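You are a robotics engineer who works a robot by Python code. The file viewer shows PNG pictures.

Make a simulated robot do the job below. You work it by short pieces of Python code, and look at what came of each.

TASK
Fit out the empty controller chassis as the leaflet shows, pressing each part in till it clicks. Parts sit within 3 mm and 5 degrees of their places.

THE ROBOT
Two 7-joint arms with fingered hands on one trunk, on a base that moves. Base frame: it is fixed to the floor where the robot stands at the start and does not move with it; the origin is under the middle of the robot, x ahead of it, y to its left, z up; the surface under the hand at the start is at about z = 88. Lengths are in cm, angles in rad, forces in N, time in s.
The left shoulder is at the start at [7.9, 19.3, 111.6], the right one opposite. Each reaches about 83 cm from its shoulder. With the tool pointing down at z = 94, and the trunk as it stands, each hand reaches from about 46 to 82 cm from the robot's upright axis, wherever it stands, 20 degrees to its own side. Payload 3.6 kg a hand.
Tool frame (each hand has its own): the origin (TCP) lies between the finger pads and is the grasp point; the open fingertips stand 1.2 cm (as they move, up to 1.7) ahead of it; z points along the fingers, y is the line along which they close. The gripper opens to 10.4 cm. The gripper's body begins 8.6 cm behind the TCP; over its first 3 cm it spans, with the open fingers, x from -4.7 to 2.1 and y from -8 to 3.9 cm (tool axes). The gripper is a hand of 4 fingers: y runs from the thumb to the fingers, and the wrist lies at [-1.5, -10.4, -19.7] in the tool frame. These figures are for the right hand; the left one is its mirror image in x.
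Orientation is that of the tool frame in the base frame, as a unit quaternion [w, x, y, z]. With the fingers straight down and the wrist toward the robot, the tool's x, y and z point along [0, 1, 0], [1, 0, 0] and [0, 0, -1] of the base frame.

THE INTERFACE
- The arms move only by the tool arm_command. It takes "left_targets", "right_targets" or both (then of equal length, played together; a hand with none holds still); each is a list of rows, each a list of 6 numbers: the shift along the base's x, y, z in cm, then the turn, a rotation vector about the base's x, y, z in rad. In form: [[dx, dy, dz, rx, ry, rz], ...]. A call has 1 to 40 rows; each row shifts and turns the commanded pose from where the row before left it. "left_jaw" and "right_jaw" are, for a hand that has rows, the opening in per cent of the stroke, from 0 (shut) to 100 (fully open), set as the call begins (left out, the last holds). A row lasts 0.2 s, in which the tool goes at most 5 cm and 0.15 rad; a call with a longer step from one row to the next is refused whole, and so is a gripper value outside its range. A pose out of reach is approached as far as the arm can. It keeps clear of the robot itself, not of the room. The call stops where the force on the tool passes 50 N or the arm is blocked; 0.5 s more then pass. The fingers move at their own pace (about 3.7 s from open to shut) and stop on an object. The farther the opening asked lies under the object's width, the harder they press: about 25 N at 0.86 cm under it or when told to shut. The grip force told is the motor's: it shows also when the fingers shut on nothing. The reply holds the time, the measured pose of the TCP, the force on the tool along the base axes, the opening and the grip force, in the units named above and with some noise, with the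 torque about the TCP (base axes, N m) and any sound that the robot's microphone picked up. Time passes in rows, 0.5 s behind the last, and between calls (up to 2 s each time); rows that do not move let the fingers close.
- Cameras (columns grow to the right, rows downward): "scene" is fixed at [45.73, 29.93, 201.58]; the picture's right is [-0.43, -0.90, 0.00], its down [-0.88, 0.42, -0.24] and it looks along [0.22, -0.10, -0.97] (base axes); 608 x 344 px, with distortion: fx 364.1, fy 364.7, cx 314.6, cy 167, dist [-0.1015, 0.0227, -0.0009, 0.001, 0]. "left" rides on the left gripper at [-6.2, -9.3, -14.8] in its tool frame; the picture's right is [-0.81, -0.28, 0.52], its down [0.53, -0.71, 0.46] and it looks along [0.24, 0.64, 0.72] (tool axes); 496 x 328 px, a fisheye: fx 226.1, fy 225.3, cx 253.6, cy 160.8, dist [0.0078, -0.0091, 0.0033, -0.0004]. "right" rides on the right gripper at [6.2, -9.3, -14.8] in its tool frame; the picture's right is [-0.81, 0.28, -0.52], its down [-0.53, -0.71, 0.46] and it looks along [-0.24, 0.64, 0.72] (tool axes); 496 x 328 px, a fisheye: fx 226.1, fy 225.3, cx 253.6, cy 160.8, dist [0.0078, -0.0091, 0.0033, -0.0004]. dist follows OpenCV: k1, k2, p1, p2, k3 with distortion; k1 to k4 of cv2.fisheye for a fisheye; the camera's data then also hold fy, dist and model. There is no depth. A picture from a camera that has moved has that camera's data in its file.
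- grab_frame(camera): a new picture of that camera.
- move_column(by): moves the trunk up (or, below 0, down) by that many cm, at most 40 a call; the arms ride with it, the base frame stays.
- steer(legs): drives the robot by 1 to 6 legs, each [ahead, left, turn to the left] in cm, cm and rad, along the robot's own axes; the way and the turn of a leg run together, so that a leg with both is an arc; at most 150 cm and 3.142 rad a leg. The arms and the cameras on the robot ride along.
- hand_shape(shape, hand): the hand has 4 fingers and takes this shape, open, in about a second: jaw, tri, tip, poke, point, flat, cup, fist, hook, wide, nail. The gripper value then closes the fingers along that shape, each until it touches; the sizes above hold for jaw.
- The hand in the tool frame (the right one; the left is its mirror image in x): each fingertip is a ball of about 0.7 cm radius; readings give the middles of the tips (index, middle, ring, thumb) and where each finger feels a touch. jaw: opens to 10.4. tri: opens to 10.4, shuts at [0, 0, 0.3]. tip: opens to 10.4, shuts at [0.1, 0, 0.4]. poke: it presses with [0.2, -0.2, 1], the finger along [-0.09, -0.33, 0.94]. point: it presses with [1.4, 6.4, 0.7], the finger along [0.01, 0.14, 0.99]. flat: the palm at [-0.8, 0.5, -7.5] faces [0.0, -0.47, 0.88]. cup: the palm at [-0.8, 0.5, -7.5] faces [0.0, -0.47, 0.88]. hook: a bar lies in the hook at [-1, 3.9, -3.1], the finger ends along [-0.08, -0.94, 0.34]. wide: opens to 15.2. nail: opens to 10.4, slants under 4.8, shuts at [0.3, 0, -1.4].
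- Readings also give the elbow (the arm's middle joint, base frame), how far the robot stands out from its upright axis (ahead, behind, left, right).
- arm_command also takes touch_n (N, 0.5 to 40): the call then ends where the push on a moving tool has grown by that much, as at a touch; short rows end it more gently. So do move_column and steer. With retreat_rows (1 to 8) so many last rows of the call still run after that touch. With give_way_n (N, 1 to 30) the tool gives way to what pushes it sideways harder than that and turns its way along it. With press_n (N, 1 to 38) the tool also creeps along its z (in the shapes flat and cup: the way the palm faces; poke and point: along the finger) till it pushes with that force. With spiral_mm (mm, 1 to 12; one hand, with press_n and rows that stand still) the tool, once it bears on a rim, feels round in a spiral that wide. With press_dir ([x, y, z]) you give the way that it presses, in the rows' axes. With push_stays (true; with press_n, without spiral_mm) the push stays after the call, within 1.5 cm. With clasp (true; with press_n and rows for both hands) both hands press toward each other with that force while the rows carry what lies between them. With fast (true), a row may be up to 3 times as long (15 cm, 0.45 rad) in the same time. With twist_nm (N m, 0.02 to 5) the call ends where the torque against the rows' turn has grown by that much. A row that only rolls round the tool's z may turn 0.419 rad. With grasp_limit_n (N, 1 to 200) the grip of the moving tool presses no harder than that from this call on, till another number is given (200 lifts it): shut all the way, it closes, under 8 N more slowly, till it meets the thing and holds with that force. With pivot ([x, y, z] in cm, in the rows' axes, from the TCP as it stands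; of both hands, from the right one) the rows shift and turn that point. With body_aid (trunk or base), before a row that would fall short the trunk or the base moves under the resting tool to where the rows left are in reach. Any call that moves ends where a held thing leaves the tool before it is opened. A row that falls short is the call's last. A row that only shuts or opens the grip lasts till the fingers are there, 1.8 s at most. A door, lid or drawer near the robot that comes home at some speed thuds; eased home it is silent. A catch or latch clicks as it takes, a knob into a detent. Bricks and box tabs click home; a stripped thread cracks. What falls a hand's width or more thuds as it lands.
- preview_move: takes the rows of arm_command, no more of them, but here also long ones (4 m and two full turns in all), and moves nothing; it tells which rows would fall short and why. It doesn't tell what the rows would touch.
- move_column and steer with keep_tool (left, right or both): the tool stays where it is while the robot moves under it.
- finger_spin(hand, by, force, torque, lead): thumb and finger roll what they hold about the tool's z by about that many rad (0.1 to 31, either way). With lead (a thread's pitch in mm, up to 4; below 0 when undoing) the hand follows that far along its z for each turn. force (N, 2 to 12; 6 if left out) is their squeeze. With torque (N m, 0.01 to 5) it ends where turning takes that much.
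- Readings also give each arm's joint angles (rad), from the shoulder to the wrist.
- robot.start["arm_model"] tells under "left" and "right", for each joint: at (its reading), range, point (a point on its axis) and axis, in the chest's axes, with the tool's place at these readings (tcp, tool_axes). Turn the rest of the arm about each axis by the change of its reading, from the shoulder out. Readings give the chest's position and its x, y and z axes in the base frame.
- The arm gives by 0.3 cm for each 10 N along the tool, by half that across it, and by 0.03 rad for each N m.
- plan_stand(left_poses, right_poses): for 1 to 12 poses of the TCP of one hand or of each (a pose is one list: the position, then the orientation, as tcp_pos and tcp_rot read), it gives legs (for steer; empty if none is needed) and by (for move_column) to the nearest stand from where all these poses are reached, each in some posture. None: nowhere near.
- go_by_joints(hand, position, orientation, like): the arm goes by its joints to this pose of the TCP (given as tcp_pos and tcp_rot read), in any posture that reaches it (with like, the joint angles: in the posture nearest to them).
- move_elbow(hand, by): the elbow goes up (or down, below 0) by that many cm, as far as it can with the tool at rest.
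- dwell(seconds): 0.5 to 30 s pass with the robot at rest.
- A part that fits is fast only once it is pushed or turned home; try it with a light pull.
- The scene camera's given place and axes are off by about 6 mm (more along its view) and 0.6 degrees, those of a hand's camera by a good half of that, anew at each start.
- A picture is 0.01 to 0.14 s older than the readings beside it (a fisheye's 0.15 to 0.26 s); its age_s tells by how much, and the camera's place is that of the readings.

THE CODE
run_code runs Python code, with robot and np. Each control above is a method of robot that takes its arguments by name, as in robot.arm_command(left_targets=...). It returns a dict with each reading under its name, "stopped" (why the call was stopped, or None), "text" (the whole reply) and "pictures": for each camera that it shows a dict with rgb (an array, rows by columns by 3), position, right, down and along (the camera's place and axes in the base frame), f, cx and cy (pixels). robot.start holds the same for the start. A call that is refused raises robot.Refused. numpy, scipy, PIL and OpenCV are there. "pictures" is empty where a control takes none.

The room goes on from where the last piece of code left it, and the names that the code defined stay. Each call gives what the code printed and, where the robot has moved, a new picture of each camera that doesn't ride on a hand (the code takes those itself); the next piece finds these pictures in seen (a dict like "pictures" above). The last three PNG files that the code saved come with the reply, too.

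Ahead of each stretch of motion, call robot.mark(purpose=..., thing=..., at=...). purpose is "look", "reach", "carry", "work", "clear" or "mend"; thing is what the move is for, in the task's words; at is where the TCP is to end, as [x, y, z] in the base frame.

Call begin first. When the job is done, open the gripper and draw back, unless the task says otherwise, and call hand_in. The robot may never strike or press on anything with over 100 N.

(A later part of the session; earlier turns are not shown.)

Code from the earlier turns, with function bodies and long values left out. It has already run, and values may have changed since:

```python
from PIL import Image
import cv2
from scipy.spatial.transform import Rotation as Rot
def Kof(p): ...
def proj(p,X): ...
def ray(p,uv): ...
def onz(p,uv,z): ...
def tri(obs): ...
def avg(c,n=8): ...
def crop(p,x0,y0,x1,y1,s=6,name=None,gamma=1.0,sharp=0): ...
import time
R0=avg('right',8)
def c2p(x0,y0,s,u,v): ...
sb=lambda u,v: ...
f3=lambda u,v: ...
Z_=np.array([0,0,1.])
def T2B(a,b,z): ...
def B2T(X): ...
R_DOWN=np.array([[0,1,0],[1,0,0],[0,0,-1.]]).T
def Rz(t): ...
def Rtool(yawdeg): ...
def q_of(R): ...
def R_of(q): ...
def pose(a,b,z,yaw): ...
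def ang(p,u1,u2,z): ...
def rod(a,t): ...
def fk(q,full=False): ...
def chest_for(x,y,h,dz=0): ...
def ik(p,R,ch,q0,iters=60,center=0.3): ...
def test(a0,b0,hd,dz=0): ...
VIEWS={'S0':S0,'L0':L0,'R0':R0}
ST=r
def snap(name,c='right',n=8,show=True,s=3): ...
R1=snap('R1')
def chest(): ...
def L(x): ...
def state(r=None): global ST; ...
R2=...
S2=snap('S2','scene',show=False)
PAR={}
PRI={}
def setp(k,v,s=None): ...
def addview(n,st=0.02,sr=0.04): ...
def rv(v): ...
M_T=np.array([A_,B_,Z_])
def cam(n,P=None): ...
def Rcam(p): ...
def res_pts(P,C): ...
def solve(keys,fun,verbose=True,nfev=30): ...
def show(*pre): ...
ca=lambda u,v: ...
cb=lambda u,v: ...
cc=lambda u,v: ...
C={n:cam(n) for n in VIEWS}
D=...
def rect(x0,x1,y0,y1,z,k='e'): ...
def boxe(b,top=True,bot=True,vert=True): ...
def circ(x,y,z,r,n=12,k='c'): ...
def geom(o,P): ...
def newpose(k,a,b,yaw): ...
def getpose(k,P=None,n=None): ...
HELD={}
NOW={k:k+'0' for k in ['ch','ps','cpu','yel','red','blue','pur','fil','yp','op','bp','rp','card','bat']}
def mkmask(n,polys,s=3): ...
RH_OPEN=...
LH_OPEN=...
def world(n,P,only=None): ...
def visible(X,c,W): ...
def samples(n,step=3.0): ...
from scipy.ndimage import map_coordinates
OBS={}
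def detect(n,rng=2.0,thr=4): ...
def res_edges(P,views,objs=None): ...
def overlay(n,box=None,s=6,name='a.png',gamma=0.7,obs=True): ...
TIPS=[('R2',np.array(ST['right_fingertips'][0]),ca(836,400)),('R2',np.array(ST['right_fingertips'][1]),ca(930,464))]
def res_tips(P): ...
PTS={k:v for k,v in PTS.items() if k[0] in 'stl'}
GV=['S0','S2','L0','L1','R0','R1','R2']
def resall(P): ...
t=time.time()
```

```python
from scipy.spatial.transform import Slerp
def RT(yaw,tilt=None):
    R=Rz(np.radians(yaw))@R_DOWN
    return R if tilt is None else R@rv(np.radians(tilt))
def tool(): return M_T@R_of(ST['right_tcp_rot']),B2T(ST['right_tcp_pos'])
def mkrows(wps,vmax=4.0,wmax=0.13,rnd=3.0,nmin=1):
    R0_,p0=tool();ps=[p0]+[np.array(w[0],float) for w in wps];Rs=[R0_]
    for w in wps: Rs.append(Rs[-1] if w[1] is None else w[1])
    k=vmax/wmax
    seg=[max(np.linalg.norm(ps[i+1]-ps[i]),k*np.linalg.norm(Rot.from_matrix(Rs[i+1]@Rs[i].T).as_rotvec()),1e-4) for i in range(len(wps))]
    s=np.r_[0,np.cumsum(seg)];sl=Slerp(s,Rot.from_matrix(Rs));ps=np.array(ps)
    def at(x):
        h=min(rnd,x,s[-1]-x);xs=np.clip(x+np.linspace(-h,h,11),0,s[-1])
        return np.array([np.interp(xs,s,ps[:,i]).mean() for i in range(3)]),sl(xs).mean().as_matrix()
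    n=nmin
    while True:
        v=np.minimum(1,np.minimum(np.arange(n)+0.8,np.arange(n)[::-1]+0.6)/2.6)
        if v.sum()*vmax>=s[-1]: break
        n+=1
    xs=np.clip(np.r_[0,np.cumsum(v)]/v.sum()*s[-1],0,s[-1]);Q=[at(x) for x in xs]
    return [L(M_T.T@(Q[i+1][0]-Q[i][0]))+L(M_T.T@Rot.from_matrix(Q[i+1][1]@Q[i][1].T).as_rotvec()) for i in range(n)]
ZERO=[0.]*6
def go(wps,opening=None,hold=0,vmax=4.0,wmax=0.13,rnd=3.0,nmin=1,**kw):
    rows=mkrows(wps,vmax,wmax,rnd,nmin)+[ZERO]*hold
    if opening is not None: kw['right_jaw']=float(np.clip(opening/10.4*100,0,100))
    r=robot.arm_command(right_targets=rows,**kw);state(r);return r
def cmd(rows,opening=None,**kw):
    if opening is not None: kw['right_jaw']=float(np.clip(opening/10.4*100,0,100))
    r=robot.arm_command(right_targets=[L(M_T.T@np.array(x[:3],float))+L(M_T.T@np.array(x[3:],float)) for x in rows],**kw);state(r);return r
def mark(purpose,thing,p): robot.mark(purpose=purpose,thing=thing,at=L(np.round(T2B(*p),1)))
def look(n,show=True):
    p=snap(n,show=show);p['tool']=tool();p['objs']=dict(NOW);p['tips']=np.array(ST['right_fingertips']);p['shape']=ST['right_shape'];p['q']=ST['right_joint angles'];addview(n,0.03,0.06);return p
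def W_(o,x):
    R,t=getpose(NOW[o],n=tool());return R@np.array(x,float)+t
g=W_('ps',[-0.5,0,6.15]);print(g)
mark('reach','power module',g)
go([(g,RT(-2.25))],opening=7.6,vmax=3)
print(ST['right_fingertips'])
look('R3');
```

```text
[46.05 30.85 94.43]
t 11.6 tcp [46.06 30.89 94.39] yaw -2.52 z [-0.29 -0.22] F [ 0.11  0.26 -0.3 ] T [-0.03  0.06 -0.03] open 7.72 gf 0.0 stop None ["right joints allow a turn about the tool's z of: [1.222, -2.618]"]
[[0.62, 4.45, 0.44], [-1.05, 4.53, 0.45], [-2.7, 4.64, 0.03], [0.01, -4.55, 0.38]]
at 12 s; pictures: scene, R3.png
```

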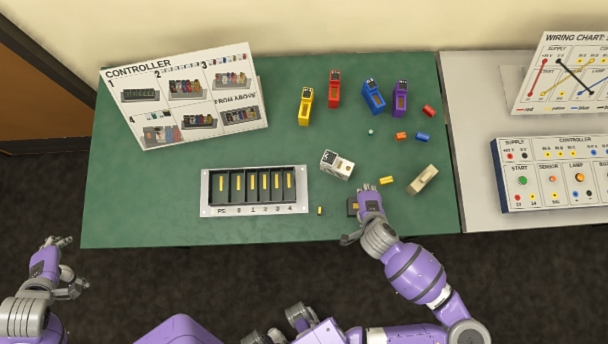

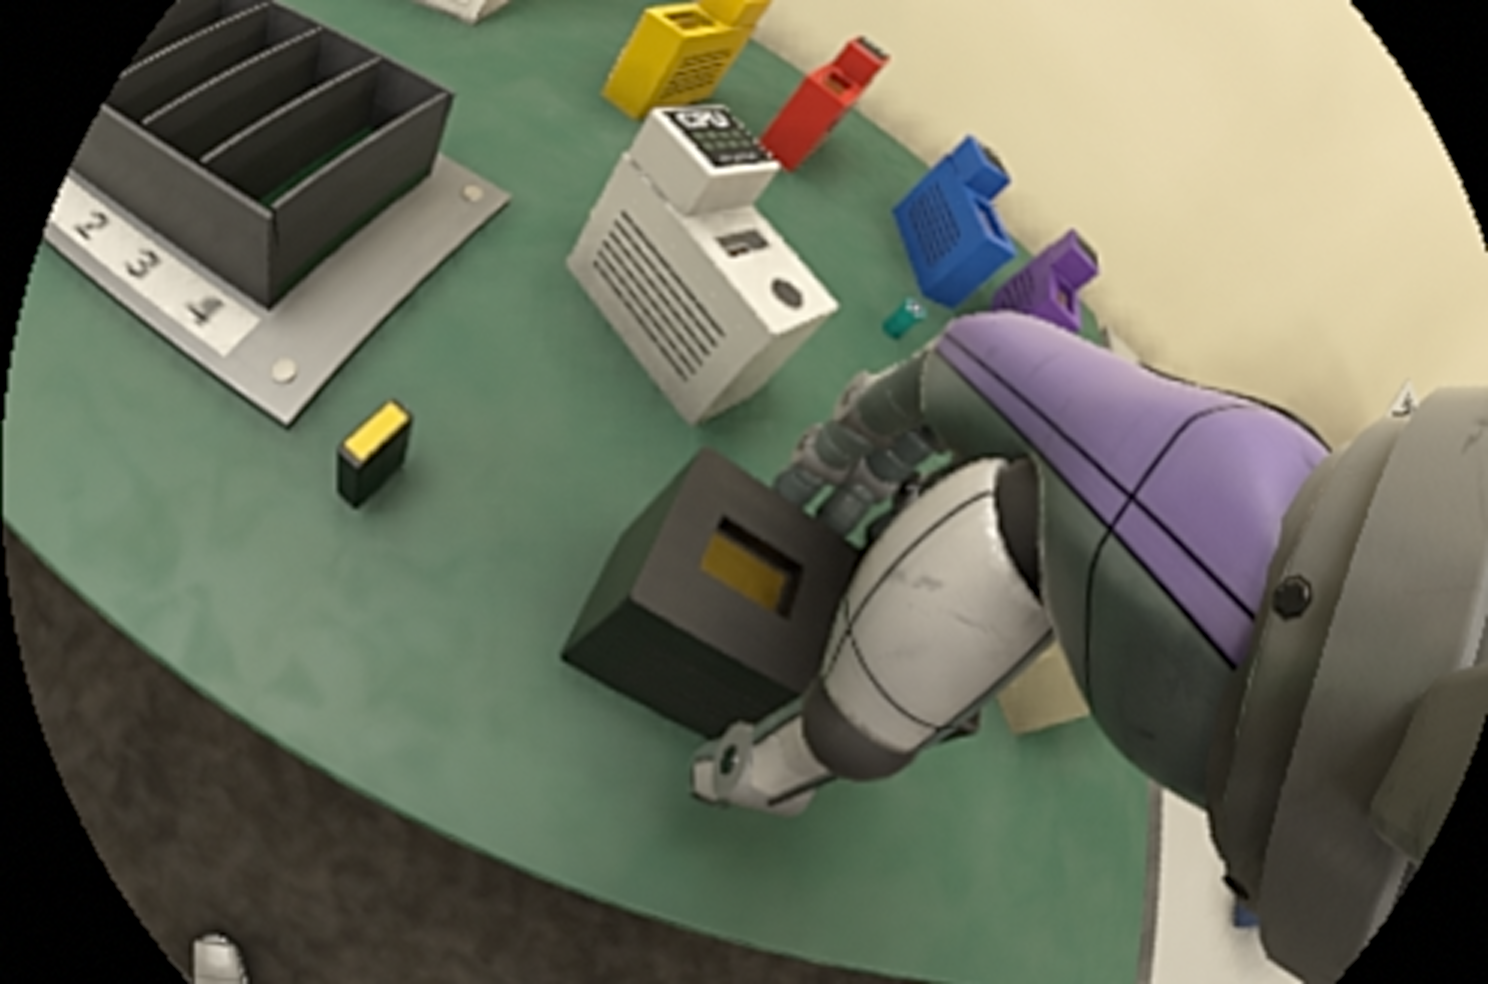

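```python
def mount(n):
    p=VIEWS[n];Rt,pt=p['tool'];return Rt.T@(M_T@p['position']-pt),Rcam(p)@M_T.T@Rt
for n in ['R2','R3']: print(mount(n)[0],np.round(mount(n)[1],4).tolist())
R0['tool']=(M_T@R0['rot'],B2T(R0['tcp']));print(mount('R0')[0],np.round(mount('R0')[1],4).tolist())
R1['tool']=(M_T@R_of([-0.001,0.66,0.751,0]),B2T([64.55,42.82,118.72]));print(mount('R1')[0],np.round(mount('R1')[1],4).tolist())
PALM=[(1488,385),(1330,430),(1010,310),(950,320),(920,355),(925,480),(880,530),(835,610),(815,690),(830,770),(900,775),(1050,650),(1100,740),(1200,830),(1260,984),(1488,984)]
def automask(n):
    p=VIEWS[n];Rt,pt=p['tool'];c=cam(n);t=np.linspace(0,2*np.pi,12)
    def ball(x,r):
        X=Rt@x+pt;u=proj(c,X)[0]*3+1;rr=3*226*r/np.linalg.norm(X-c['position']);return u+rr*np.c_[np.cos(t),np.sin(t)]
    def hull(*a): return cv2.convexHull(np.concatenate(a).astype(np.float32)).reshape(-1,2)
    T=p['tips'];pl=[PALM]
    ip=T[3]+np.array([0,-0.3-0.25*(6+T[3][1]),-1.7])
    pl+=[hull(ball(T[3],0.8),ball(ip,1.2)),hull(ball(ip,1.1),np.array([(835,610),(830,770),(900,775),(880,530)]))]
    for i in range(3):
        mid=np.array([T[i][0]*1.2,(T[i][1]+3.2)/2+1.2,-3.0]);pl+=[hull(ball(T[i],0.8),ball(mid,0.9)),hull(ball(mid,0.9),np.array([(925,350),(930,440)]))]
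    mkmask(n,pl)
automask('R3')
for n in ['R0','R1']:
    for i in range(3): PRI[f'{n}.t{i}']=(0,0.08);PRI[f'{n}.r{i}']=(0,0.15)
GV.append('R3')
def bundle(rngs=(2,1.3),nfev=5):
    for rng in rngs:
        for n in GV: detect(n,rng)
        used=set(GV)|{k for n in GV for k in VIEWS[n]['objs'].values()}|{'D','pt','left','right','scene'}
        solve([k for k in PAR if k.split('.')[0] in used],resall,nfev=nfev)
bundle((2.5,1.5,1.3))
show('right.','D.','R0.','R1.','R2.','R3.','ps0.','ch0.','cpu0.');print(res_tips(PAR))
overlay('R3',(0,0,330,280),5,'a.png')
```

```text
[  6.27  -9.26 -14.8 ] [[-0.8093, 0.2774, -0.5178], [-0.5344, -0.7136, 0.4529], [-0.2439, 0.6432, 0.7258]]
[  6.22  -9.24 -14.66] [[-0.8092, 0.2767, -0.5182], [-0.5345, -0.713, 0.4539], [-0.2439, 0.6443, 0.7248]]
[  6.26  -9.25 -14.79] [[-0.8107, 0.2757, -0.5165], [-0.5329, -0.7129, 0.4558], [-0.2426, 0.6448, 0.7248]]
[  6.25  -9.28 -14.69] [[-0.8098, 0.2747, -0.5184], [-0.5332, -0.713, 0.4553], [-0.2445, 0.6451, 0.7239]]
rms 0.707258744506158 4043
rms 0.6369512961486055 4011
rms 0.6112863393812444 4021
right. t0=-0.67±0.07 r0=-0.42±0.05 t1=0.21±0.06 r1=-0.21±0.05 t2=0.05±0.14 r2=-0.02±0.06
D. zt=87.99±0.12 L=9.50±0.02 H=6.42±0.02 HH=8.99±0.02 hx0=0.99±0.01 hx1=4.70±0.02 hin=0.21±0.01 Wps=5.41±0.01 Wcpu=4.49±0.02 Wio=3.19±0.01 sx=-2.00±0.50 sLio=4.00±0.50 sWio=1.91±0.24 sxps=-1.81±0.02 sLps=2.75±0.04 sWps=1.87±0.02 cx=-0.74±0.02 cL=1.00±0.03 cW=2.58±0.06 bx=-3.45±0.02 br=0.67±0.01 fH=6.52±0.04 fhL=3.82±0.07 fhW=1.34±0.03 fHH=8.82±0.05 pL=3.84±0.04 pW=1.87±0.03 pH=2.53±0.04 oL=2.74±0.09 oW=1.89±0.06 oH=2.59±0.08 kL=2.37±0.03 kW=0.84±0.02 kH=2.93±0.04 btr=0.62±0.02 btH=2.25±0.04 plx0=-8.56±0.02 plx1=6.97±0.03 plY=16.98±0.02 plH=0.44±0.04 cX=5.37±0.02 cY=13.34±0.02 cH=5.06±0.04 wt=0.30±0.50 d1=7.14±0.03 d2=2.10±0.02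 dp=3.81±0.01 fz=1.52±0.06 g0=10.11±0.03 g1=4.60±0.03 g2=0.20±0.02 gx0=-0.59±0.04 gx1=3.99±0.05 gw=0.45±0.01
R0. t0=0.02±0.06 r0=0.55±0.06 t1=0.02±0.05 r1=0.20±0.06 t2=-0.02±0.05 r2=0.01±0.04
R1. t0=0.04±0.06 r0=0.28±0.07 t1=0.10±0.06 r1=0.21±0.06 t2=0.06±0.05 r2=0.04±0.05
R2. t0=-0.03±0.02 r0=-0.10±0.03 t1=-0.06±0.02 r1=-0.14±0.03 t2=0.05±0.02 r2=-0.09±0.03
R3. t0=0.06±0.02 r0=0.08±0.04 t1=0.11±0.02 r1=0.24±0.04 t2=-0.13±0.02 r2=0.20±0.04
ps0. a=46.45±0.10 b=30.02±0.07 yaw=-92.52±0.12
ch0. a=54.23±0.11 b=63.49±0.08 yaw=0.23±0.06
cpu0. a=59.53±0.10 b=37.13±0.07 yaw=62.56±0.13
[-0.07  0.46  0.02 -0.18]
at 12 s; pictures: a.png
```

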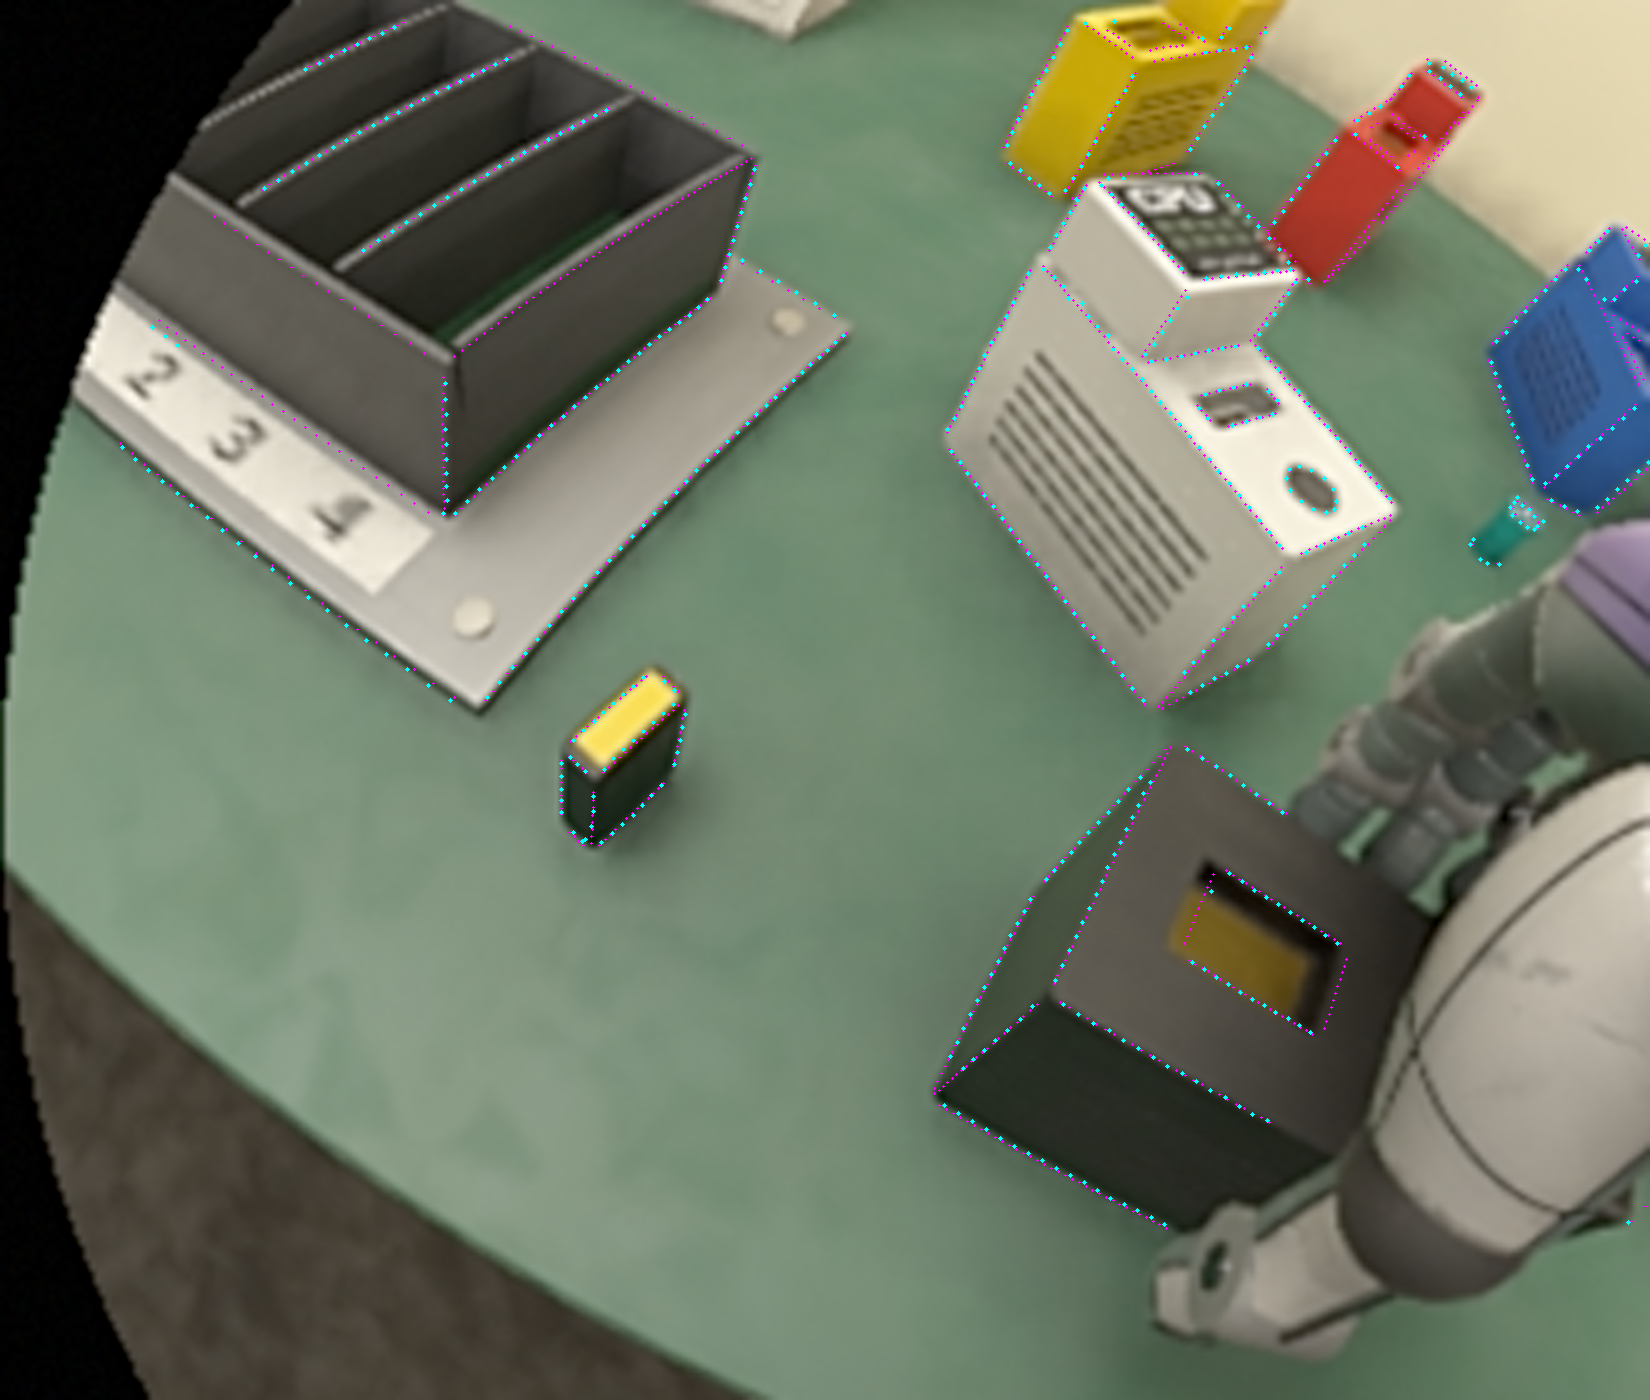

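```python
R3=VIEWS['R3'];p=look('R3b',show=False)
print(p['position']-R3['position'],np.degrees(Rot.from_matrix(Rcam(p)@Rcam(R3).T).as_rotvec()),p['age_s'],R3['age_s'])
a=p['rgb'][20:180,60:280,1].astype(np.float32);b=R3['rgb'][20:180,60:280,1].astype(np.float32)
print(cv2.phaseCorrelate(a.copy(),b.copy(),cv2.createHanningWindow(a.shape[::-1],cv2.CV_32F)),np.abs(a-b).mean())
r=robot.grab_frame(camera='right');print(r['text'],r['taken'])
```

```text
[0. 0. 0.] [0. 0. 0.] 0.225 0.225
((0.49557436471340566, 0.0029085327458915344), 0.9872874842219883) 1.0480434
taken
at 12 s; pictures: none, as the robot has not moved
```

```python
del VIEWS['R3b']
def trust(n,st,sr):
    for i in range(3): PRI[f'{n}.t{i}']=(0,st);PRI[f'{n}.r{i}']=(0,sr)
trust('R0',0.03,0.06);trust('R1',0.05,0.1);trust('L1',0.05,0.1);trust('R2',0.2,0.4);trust('R3',0.2,0.4)
PAR['D.sxps']=-2.05
bundle((2,1.3))
show('right.','D.','R0.','R1.','R2.','R3.','ps0.','ch0.','cpu0.');print(res_tips(PAR))
```

```text
rms 0.5771472484949622 4048
rms 0.5460577166302675 4063
right. t0=-0.53±0.09 r0=0.01±0.07 t1=0.22±0.09 r1=0.13±0.07 t2=0.05±0.16 r2=0.05±0.07
D. zt=88.03±0.14 L=9.49±0.02 H=6.46±0.02 HH=9.03±0.02 hx0=0.96±0.01 hx1=4.69±0.02 hin=0.22±0.01 Wps=5.42±0.01 Wcpu=4.49±0.02 Wio=3.19±0.01 sx=-2.00±0.50 sLio=4.00±0.50 sWio=1.80±0.50 sxps=-1.99±0.02 sLps=2.82±0.03 sWps=1.88±0.02 cx=-0.74±0.02 cL=1.00±0.03 cW=2.59±0.06 bx=-3.46±0.02 br=0.67±0.01 fH=6.54±0.05 fhL=3.84±0.07 fhW=1.34±0.03 fHH=8.84±0.05 pL=3.84±0.04 pW=1.87±0.03 pH=2.53±0.04 oL=2.72±0.09 oW=1.88±0.06 oH=2.60±0.08 kL=2.41±0.03 kW=0.84±0.02 kH=2.95±0.04 btr=0.62±0.02 btH=2.26±0.04 plx0=-8.50±0.02 plx1=6.96±0.03 plY=16.97±0.02 plH=0.51±0.03 cX=5.33±0.02 cY=13.31±0.02 cH=5.13±0.04 wt=0.30±0.50 d1=7.12±0.03 d2=2.10±0.02 dp=3.80±0.01 fz=1.56±0.06 g0=10.11±0.03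 g1=4.59±0.03 g2=0.20±0.02 gx0=-0.56±0.04 gx1=4.02±0.05 gw=0.45±0.01
R0. t0=-0.00±0.03 r0=0.05±0.05 t1=0.00±0.03 r1=0.00±0.05 t2=-0.01±0.03 r2=-0.01±0.05
R1. t0=0.00±0.05 r0=-0.09±0.07 t1=0.00±0.05 r1=0.03±0.07 t2=0.04±0.04 r2=0.02±0.06
R2. t0=-0.23±0.06 r0=-0.61±0.08 t1=-0.06±0.07 r1=-0.54±0.08 t2=-0.03±0.05 r2=-0.14±0.06
R3. t0=0.04±0.06 r0=-0.36±0.07 t1=0.11±0.07 r1=0.09±0.07 t2=-0.29±0.06 r2=0.37±0.06
ps0. a=46.42±0.13 b=29.99±0.08 yaw=-92.22±0.12
ch0. a=54.15±0.14 b=63.50±0.09 yaw=0.30±0.07
cpu0. a=59.50±0.14 b=37.17±0.08 yaw=62.80±0.14
[0.16 0.79 0.17 0.12]
at 12 s; pictures: none, as the robot has not moved
```

```python
g=W_('ps',[-0.6,0,5.7]);print(g)
mark('reach','power module',g)
go([(g,RT(-2.25))],opening=0,nmin=2,hold=8)
print(ST['right_fingertips']);print([l for l in ST['text'].split('\n') if l.startswith('right')])
look('R4');
```

```text
[46.44 30.59 93.73]
t 14.0 tcp [46.27 30.68 93.74] yaw -1.85 z [-0.26 -0.38] F [-0.41 -0.06 -0.7 ] T [0.   0.08 0.05] open 4.65 gf 24.7 stop None ["right joints allow a turn about the tool's z of: [1.222, -2.618]"]
[[0.56, 3.46, 0.32], [-1.25, 3.46, 0.44], [-2.84, 3.45, -0.02], [0.1, -2.73, 0.31]]
['right_tcp_pos: [54.55, 10.35, 93.74]', 'right_tcp_rot: [0.0, 0.842, 0.54, -0.004]', 'right_force: [-0.4, 0.1, -0.7]', 'right_mean force: [0.03, 0.12, 0.01]', 'right_torque: [0.03, 0.07, 0.05]', 'right_opening: 4.65', 'right_gripper_force: 24.7', 'right_shape: jaw', 'right_fingertips: [[0.56, 3.46, 0.32], [-1.25, 3.46, 0.44], [-2.84, 3.45, -0.02], [0.1, -2.73, 0.31]]', 'right_touch: [[0.6, 3.09, 0.52], [-1.11, 3.02, 0.37], [-2.77, 3.01, 0.05], [0.08, -2.27, 0.3]]', 'right_joint angles: [1.981, 2.18, -1.414, 2.391, 1.161, -1.103, 0.902]', 'right_elbow: [16.41, 6.32, 114.34]', "right joints allow a turn about the tool's z of: [1.222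, -2.618]"]
at 14 s; pictures: scene, R4.png
```

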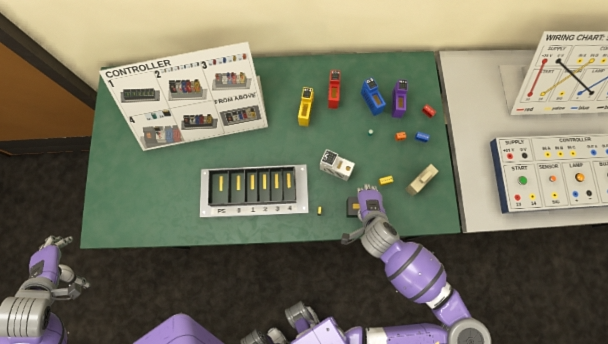

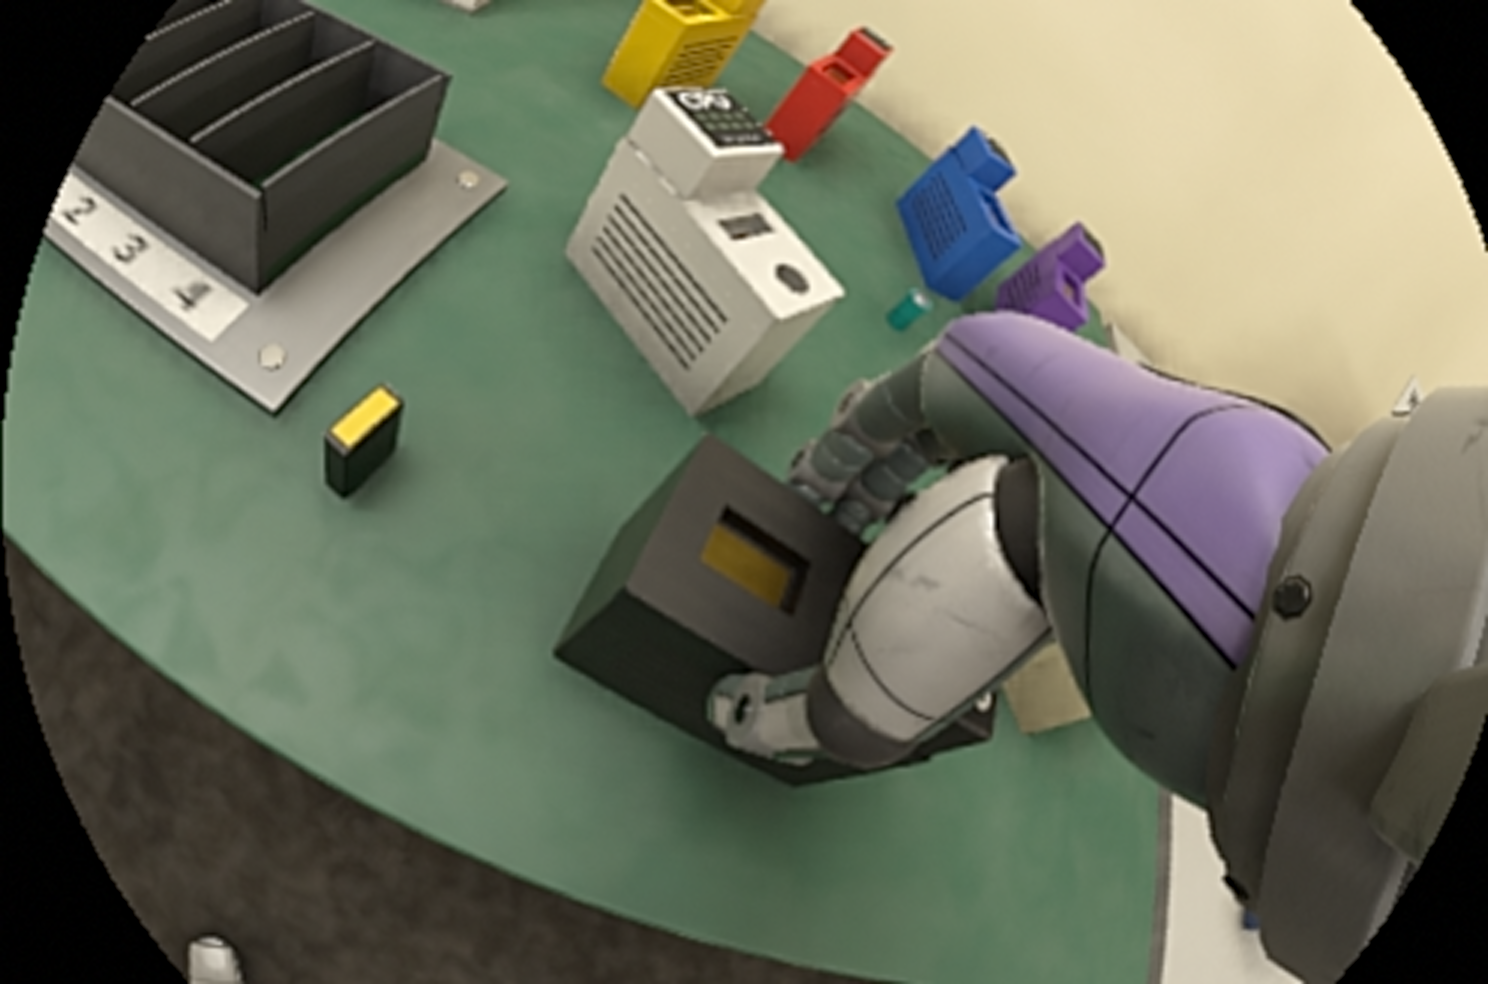

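```python
MT=np.array([6.25,-9.26,-14.77]);MR=Rot.from_matrix([mount(n)[1] for n in ['R0','R1','R2','R3','R4']]).mean().as_matrix()
print(mount('R4'))
def fixtool(n):
    p=VIEWS[n];Rt=(Rcam(p)@M_T.T).T@MR;p['tool']=(Rt,M_T@p['position']-Rt@MT)
for n in ['R0','R1','R2','R3','R4']: fixtool(n)
def look(n,show=True):
    p=snap(n,show=show);fixtool(n);p['objs']=dict(NOW);p['tips']=np.array(ST['right_fingertips']);p['shape']=ST['right_shape'];p['q']=ST['right_joint angles'];p['touch']=ST.get('right_touch');addview(n,0.03,0.06);automask(n);return p
automask('R4');VIEWS['R4']['touch']=ST['right_touch']
def setpose(k,R,t,sp=(0.5,0.5,0.1),sr=(1.5,3)):
    yaw=np.arctan2(R[1,0]-R[0,1],R[0,0]+R[1,1]);v=np.degrees(Rot.from_matrix(R@Rz(-yaw)).as_rotvec())
    setp(k+'.a',t[0],sp[0]);setp(k+'.b',t[1],sp[1]);setp(k+'.z',t[2]-PAR['D.zt'],sp[2]);setp(k+'.yaw',np.degrees(yaw),sr[1]);setp(k+'.rx',v[0],sr[0]);setp(k+'.ry',v[1],sr[0])
def hold(o,n,k,**kw):
    R,t=getpose(NOW[o],n=n);setpose(k,R,t,**kw);HELD[k]=VIEWS[n]['tool'];NOW[o]=k;VIEWS[n]['objs'][o]=k
TOUCH=[]
def addtouch(n,o,axis,val):
    T=VIEWS[n]['touch'];f=[np.array(x) for x in T[:3] if x is not None and len(x)]
    TOUCH.append((n,o,(np.mean(f,0)+np.array(T[3]))/2,axis,val))
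def res_touch(P,views=None):
    out=[0.]
    for n,o,x,ax,val in TOUCH:
        if views is not None and n not in views: continue
        R,t=getpose(VIEWS[n]['objs'][o],P,n);Rt,pt=VIEWS[n]['tool'];out.append(((R.T@(Rt@x+pt-t))[ax]-val(P))/0.04)
    return np.array(out)
def resall(P): return np.r_[res_edges(P,GV),res_pts(P,{n:cam(n,P) for n in ['S0','L0','L1','R0','R1','R2']}),res_tips(P),res_touch(P,GV)]
def local(views,pre,rngs=(4,2.5,1.5),objs=None):
    for rng in rngs:
        for n in views: detect(n,rng)
        solve([k for k in PAR if k.split('.')[0] in pre or k in pre],lambda P:np.r_[res_edges(P,views,objs),res_touch(P,views)],nfev=10,verbose=rng==rngs[-1])
    show(*[p+'.' if '.' not in p else p for p in pre])
def inhand(o):
    R,t=getpose(NOW[o],n=(np.eye(3),np.zeros(3)));return R,t
hold('ps','R4','psH');addtouch('R4','ps',1,lambda P:0)
local(['R4'],['psH','R4']);GV.append('R4');bundle((1.5,))
show('right.','D.','R4.','psH.','ch0.');print(res_tips(PAR),res_touch(PAR));print(inhand('ps'))
overlay('R4',(0,0,340,280),5,'a.png')
def slot(i,h=0):
    y=[PAR['D.g0'],PAR['D.g1']]+[PAR['D.g2']-j*PAR['D.dp'] for j in range(4)]
    R,t=getpose(NOW['ch']);return R,R@np.array([0,y[i],h])+t
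def tool_for(o,R,t):
    Rh,th=inhand(o);Rt=R@Rh.T;return t-Rt@th,Rt
pT,RT_=tool_for('ps',*slot(0,PAR['D.cH']+1.5));print(pT,RT_)
p0=tool()[1]
wps=[(p0+[0,0,8.5],None),(pT+[0,-1,1.7],RT_),(pT,RT_)]
rows=mkrows(wps);print(len(rows),robot.preview_move(right_targets=rows)['text'])
```

```text
(array([  6.22,  -9.21, -14.66]), array([[-0.81,  0.27, -0.52],
       [-0.53, -0.72,  0.45],
       [-0.25,  0.64,  0.73]]))
rms 0.6233886243465931 708
psH. a=46.29±0.02 b=30.03±0.01 z=0.03±0.03 yaw=-93.55±0.11 rx=-0.02±0.12 ry=-0.21±0.11
R4. t0=-0.04±0.01 r0=-0.14±0.03 t1=0.10±0.01 r1=-0.10±0.02 t2=-0.08±0.01 r2=0.02±0.02
rms 0.552278877758978 4815
right. t0=-0.52±0.07 r0=-0.12±0.06 t1=0.32±0.07 r1=0.01±0.05 t2=0.24±0.11 r2=0.02±0.06
D. zt=87.88±0.10 L=9.49±0.02 H=6.46±0.01 HH=9.03±0.02 hx0=0.95±0.01 hx1=4.69±0.01 hin=0.21±0.01 Wps=5.42±0.01 Wcpu=4.49±0.01 Wio=3.18±0.01 sx=-2.00±0.50 sLio=4.00±0.50 sWio=1.87±0.23 sxps=-1.98±0.01 sLps=2.86±0.02 sWps=1.87±0.01 cx=-0.75±0.02 cL=1.01±0.03 cW=2.59±0.05 bx=-3.46±0.02 br=0.68±0.01 fH=6.52±0.04 fhL=3.83±0.07 fhW=1.34±0.03 fHH=8.82±0.05 pL=3.86±0.04 pW=1.87±0.03 pH=2.54±0.04 oL=2.70±0.09 oW=1.86±0.06 oH=2.62±0.08 kL=2.42±0.03 kW=0.83±0.01 kH=2.96±0.03 btr=0.62±0.01 btH=2.27±0.03 plx0=-8.52±0.02 plx1=6.97±0.03 plY=16.98±0.02 plH=0.49±0.03 cX=5.34±0.02 cY=13.32±0.02 cH=5.12±0.03 wt=0.30±0.50 d1=7.12±0.03 d2=2.10±0.02 dp=3.80±0.01 fz=1.55±0.06 g0=10.11±0.03 g1=4.60±0.03 g2=0.19±0.02 gx0=-0.56±0.04 gx1=4.02±0.04 gw=0.45±0.01
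R4. t0=-0.02±0.03 r0=-0.10±0.04 t1=-0.00±0.03 r1=-0.02±0.05 t2=-0.01±0.03 r2=-0.01±0.04
psH. a=46.50±0.07 b=29.95±0.07 z=0.01±0.04 yaw=-93.55±0.13 rx=-0.00±0.13 ry=-0.32±0.12
ch0. a=54.38±0.08 b=63.44±0.07 yaw=0.29±0.07
[-0.25  0.87 -0.04  0.28] [0.   4.31]
(array([[-1.  , -0.03, -0.01],
       [-0.03,  1.  , -0.01],
       [ 0.01, -0.01, -1.  ]]), array([-0.65,  0.27,  5.74]))
[ 53.65  73.32 100.24] [[-1.   -0.03  0.01]
 [-0.03  1.   -0.01]
 [-0.01 -0.01 -1.  ]]
18 every row is in reach
right fingertips at the last pose, as now bent (base frame): [[78.7, 50.2, 99.8], [80.3, 49.6, 99.8], [81.8, 49.0, 100.2], [76.8, 44.2, 100.0]]
at 14 s; pictures: scene, a.png
```

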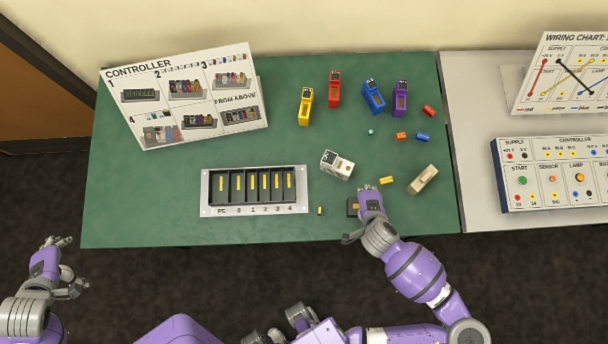

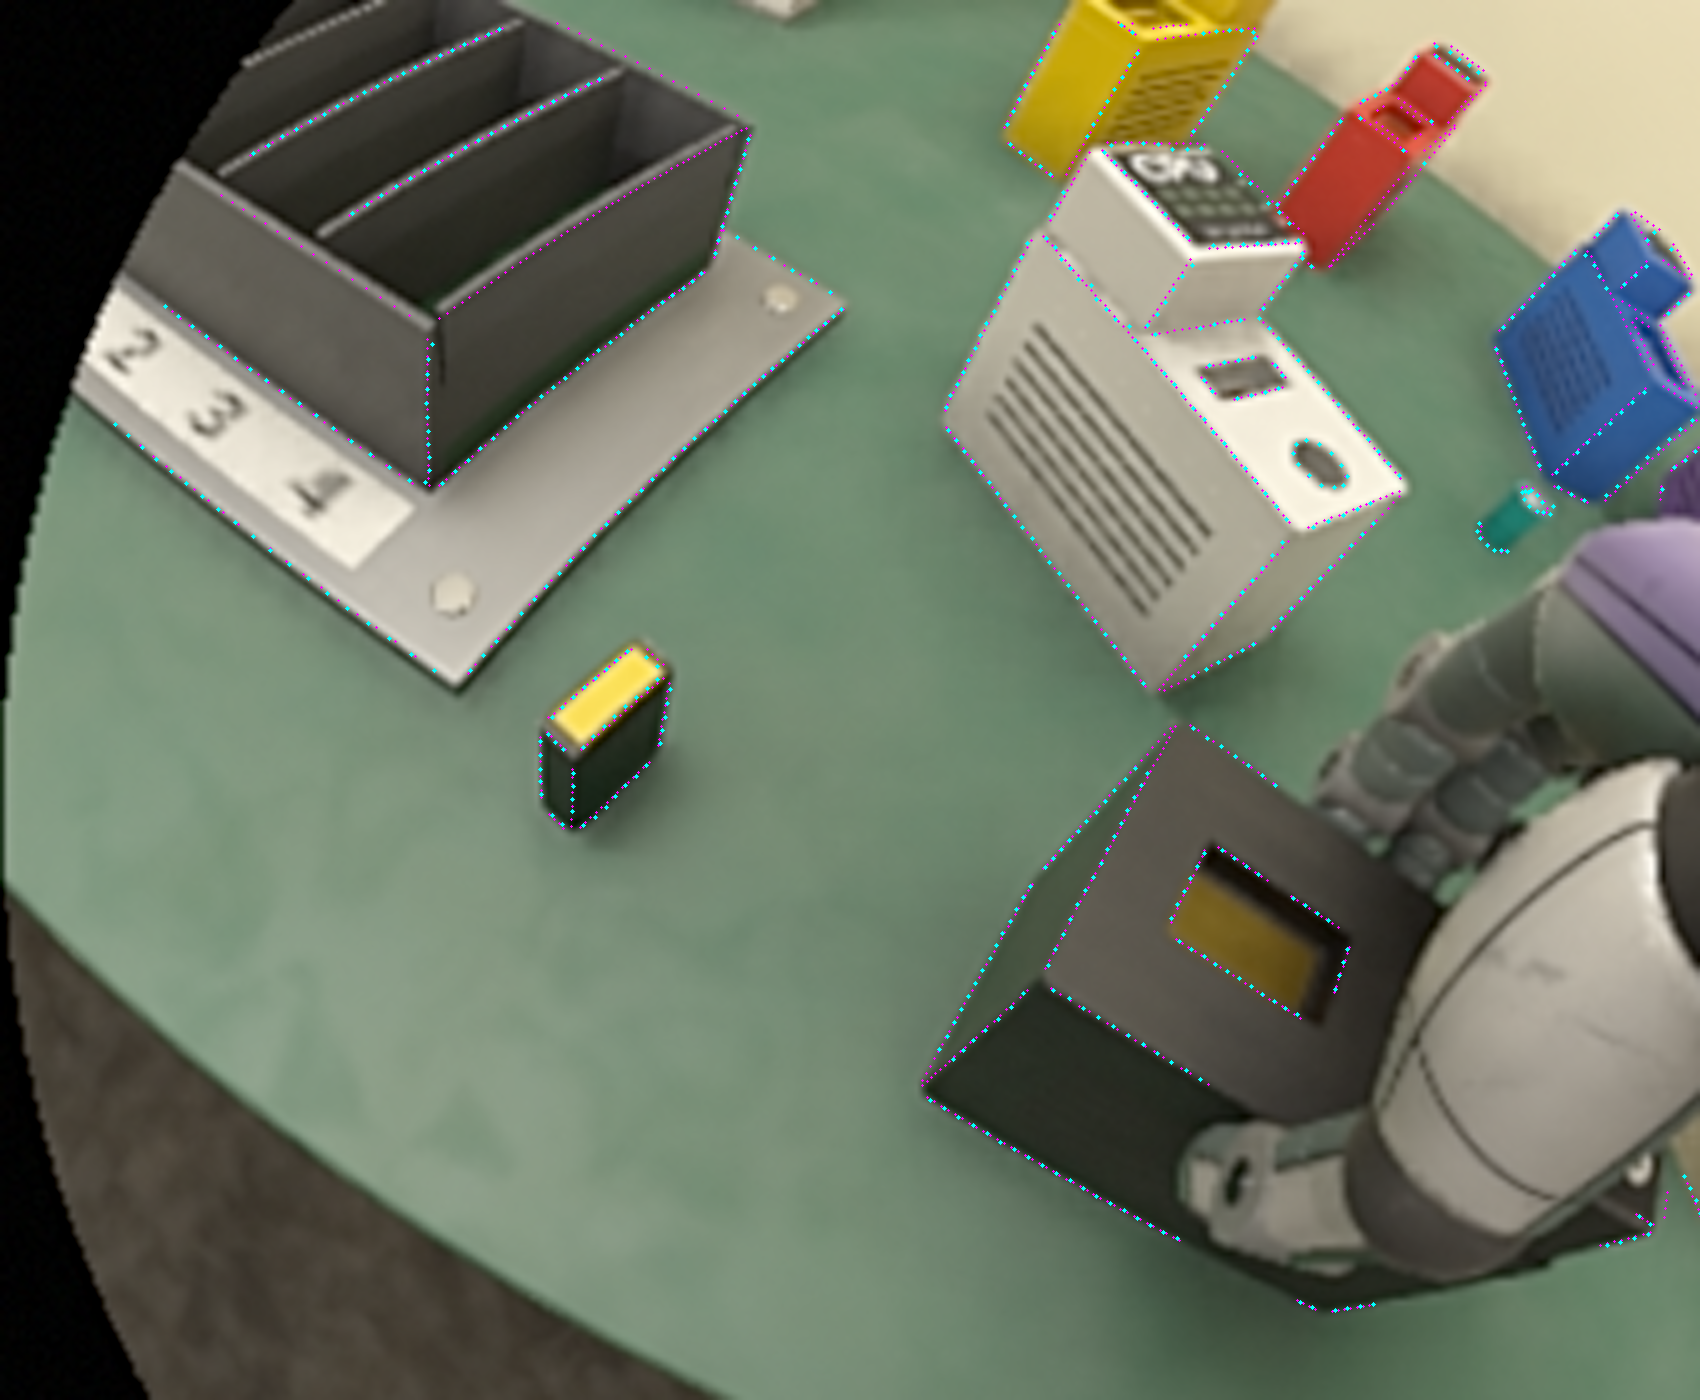

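```python
mark('carry','power module',pT)
go(wps,hold=3)
print(ST['right_fingertips'],ST.get('right_touch'),ST.get('right_mean force'))
look('R5');
```

```text
t 18.6 tcp [ 53.73  73.49 100.27] yaw 91.60 z [ 0.07 -0.34] F [ 0.58 -0.08 -3.2 ] T [ 0.02  0.04 -0.03] open 4.61 gf 25.4 stop None ["right joints allow a turn about the tool's z of: [3.316, -1.222]"]
[[0.59, 3.45, 0.45], [-1.11, 3.48, 0.4], [-2.78, 3.52, -0.01], [-0.02, -2.82, 0.29]] [[0.63, 3.11, 0.41], [-1.07, 3.17, 0.37], [-2.74, 2.97, -0.04], [-0.02, -2.33, 0.33]] [0.0, -0.15, -3.46]
at 19 s; pictures: scene, R5.png
```

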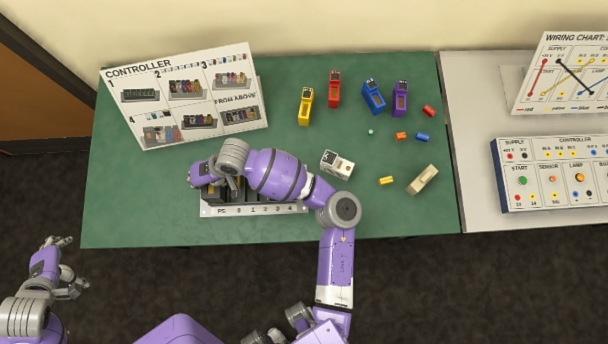

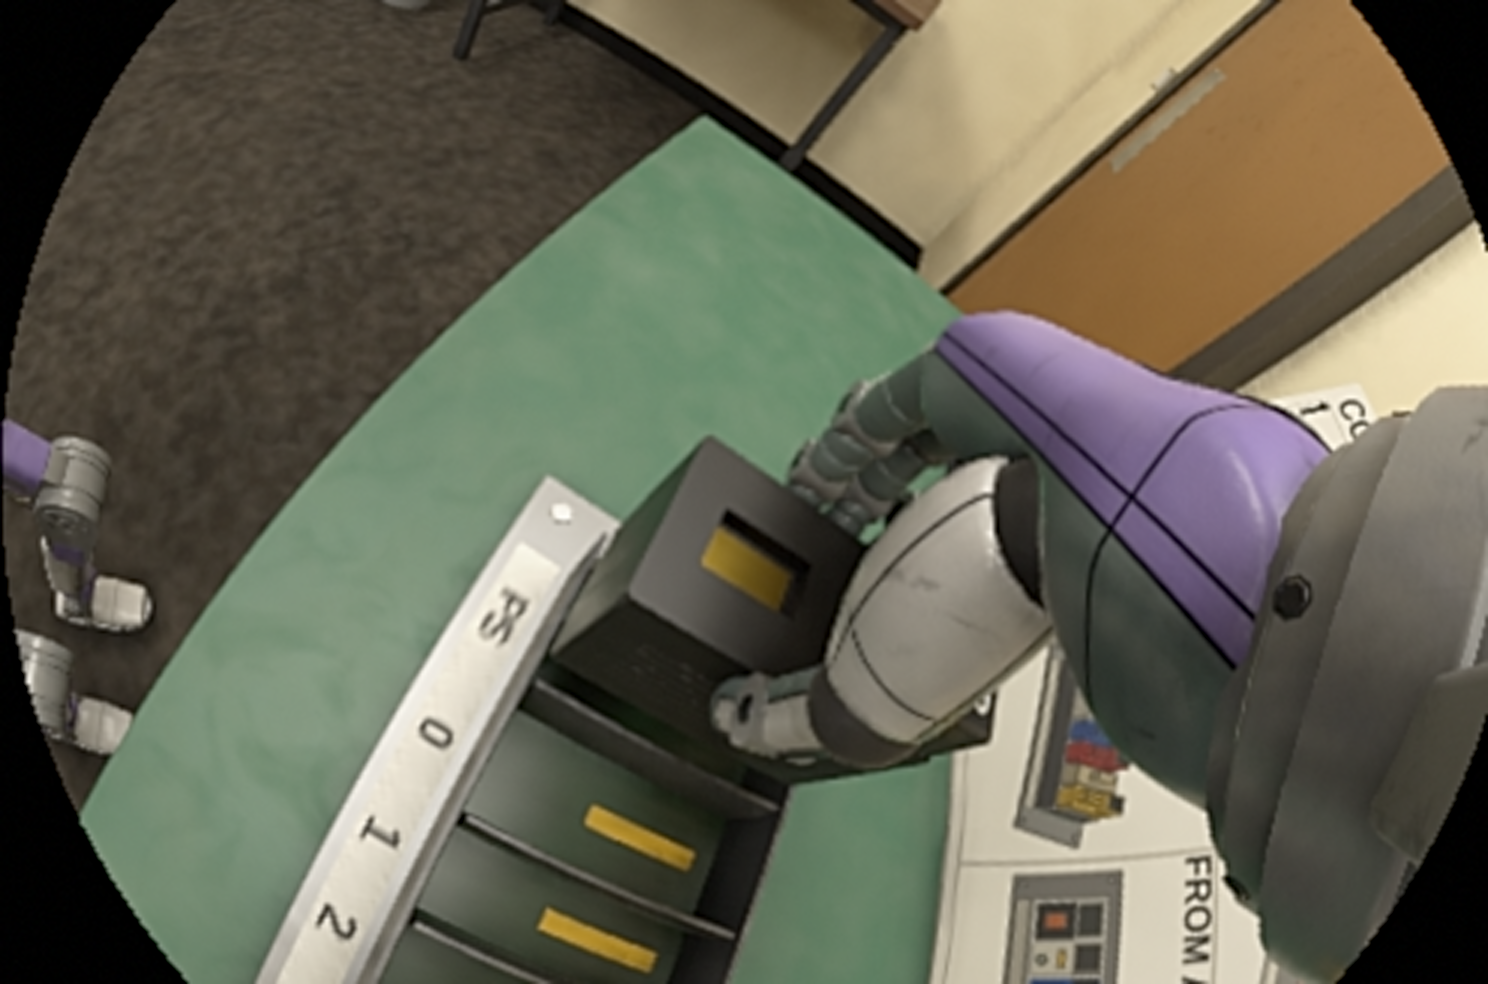

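```python
hold('ps','R5','psH2',sp=(0.1,0.1,0.04),sr=(1,1));addtouch('R5','ps',1,lambda P:0)
PTS['sFL']['R5']=f3(561,513);PTS['tFL']['R5']=f3(703,115)
PTS['sFR']['R4']=f3(272,356);PTS['sBR']['R4']=f3(467,179)
def resall(P): return np.r_[res_edges(P,GV),res_pts(P,{n:cam(n,P) for n in {n for v in PTS.values() for n in v}}),res_tips(P),res_touch(P,GV)]
trust('R5',0.3,0.4);local(['R5'],['psH2','R5']);trust('R5',0.04,0.08)
GV.append('R5');bundle((1.5,1.3))
show('right.','D.','R4.','R5.','psH2.','ch0.');print(res_tips(PAR),res_touch(PAR));print(inhand('ps'))
def rel(o,R,t,n=None):
    Ro,to=getpose(NOW[o],n=n or tool());print('offset',R.T@(to-t),'rot',np.degrees(Rot.from_matrix(R.T@Ro).as_rotvec()))
rel('ps',*slot(0),n='R5')
overlay('R5',(80,130,340,328),7,'a.png',gamma=0.55)
```

```text
rms 0.5264310832055433 352
psH2. a=53.99±0.03 b=73.76±0.02 z=6.67±0.03 yaw=0.82±0.13 rx=0.32±0.17 ry=1.80±0.26
R5. t0=-0.03±0.11 r0=0.07±0.10 t1=-0.38±0.06 r1=0.54±0.20 t2=-0.01±0.03 r2=-0.22±0.15
rms 0.5459780609754867 5158
rms 0.5386140752768911 5166
right. t0=-0.54±0.06 r0=-0.05±0.05 t1=0.12±0.06 r1=-0.04±0.05 t2=0.37±0.08 r2=-0.07±0.05
D. zt=87.85±0.10 L=9.49±0.01 H=6.47±0.01 HH=9.03±0.01 hx0=0.95±0.01 hx1=4.69±0.01 hin=0.21±0.01 Wps=5.42±0.01 Wcpu=4.49±0.01 Wio=3.18±0.01 sx=-2.00±0.50 sLio=4.00±0.50 sWio=1.80±0.50 sxps=-1.99±0.01 sLps=2.86±0.02 sWps=1.87±0.01 cx=-0.75±0.02 cL=1.01±0.03 cW=2.59±0.05 bx=-3.46±0.02 br=0.68±0.01 fH=6.53±0.04 fhL=3.83±0.07 fhW=1.34±0.03 fHH=8.83±0.05 pL=3.86±0.04 pW=1.87±0.03 pH=2.55±0.04 oL=2.73±0.09 oW=1.88±0.06 oH=2.60±0.08 kL=2.48±0.02 kW=0.82±0.01 kH=2.98±0.03 btr=0.62±0.01 btH=2.27±0.03 plx0=-8.51±0.02 plx1=6.99±0.03 plY=17.00±0.02 plH=0.46±0.03 cX=5.34±0.02 cY=13.33±0.02 cH=5.11±0.03 wt=0.30±0.50 d1=7.11±0.02 d2=2.09±0.02 dp=3.80±0.01 fz=1.54±0.05 g0=10.12±0.03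 g1=4.59±0.02 g2=0.19±0.02 gx0=-0.56±0.03 gx1=4.01±0.04 gw=0.44±0.01
R4. t0=-0.04±0.02 r0=-0.10±0.04 t1=-0.00±0.02 r1=-0.03±0.04 t2=-0.01±0.02 r2=0.00±0.04
R5. t0=-0.02±0.03 r0=-0.02±0.06 t1=-0.06±0.03 r1=0.08±0.07 t2=-0.03±0.03 r2=-0.03±0.06
psH2. a=54.25±0.04 b=73.81±0.03 z=6.67±0.03 yaw=0.73±0.14 rx=0.58±0.15 ry=1.38±0.14
ch0. a=54.66±0.04 b=63.52±0.03 yaw=0.15±0.06
[0.02 2.5  0.3  1.89] [ 0.   -0.29  0.67]
(array([[-1.  , -0.02, -0.02],
       [-0.02,  1.  , -0.02],
       [ 0.02, -0.01, -1.  ]]), array([-0.48,  0.43,  5.76]))
offset [-0.38  0.18  6.67] rot [0.59 1.37 0.58]
at 19 s; pictures: a.png
```

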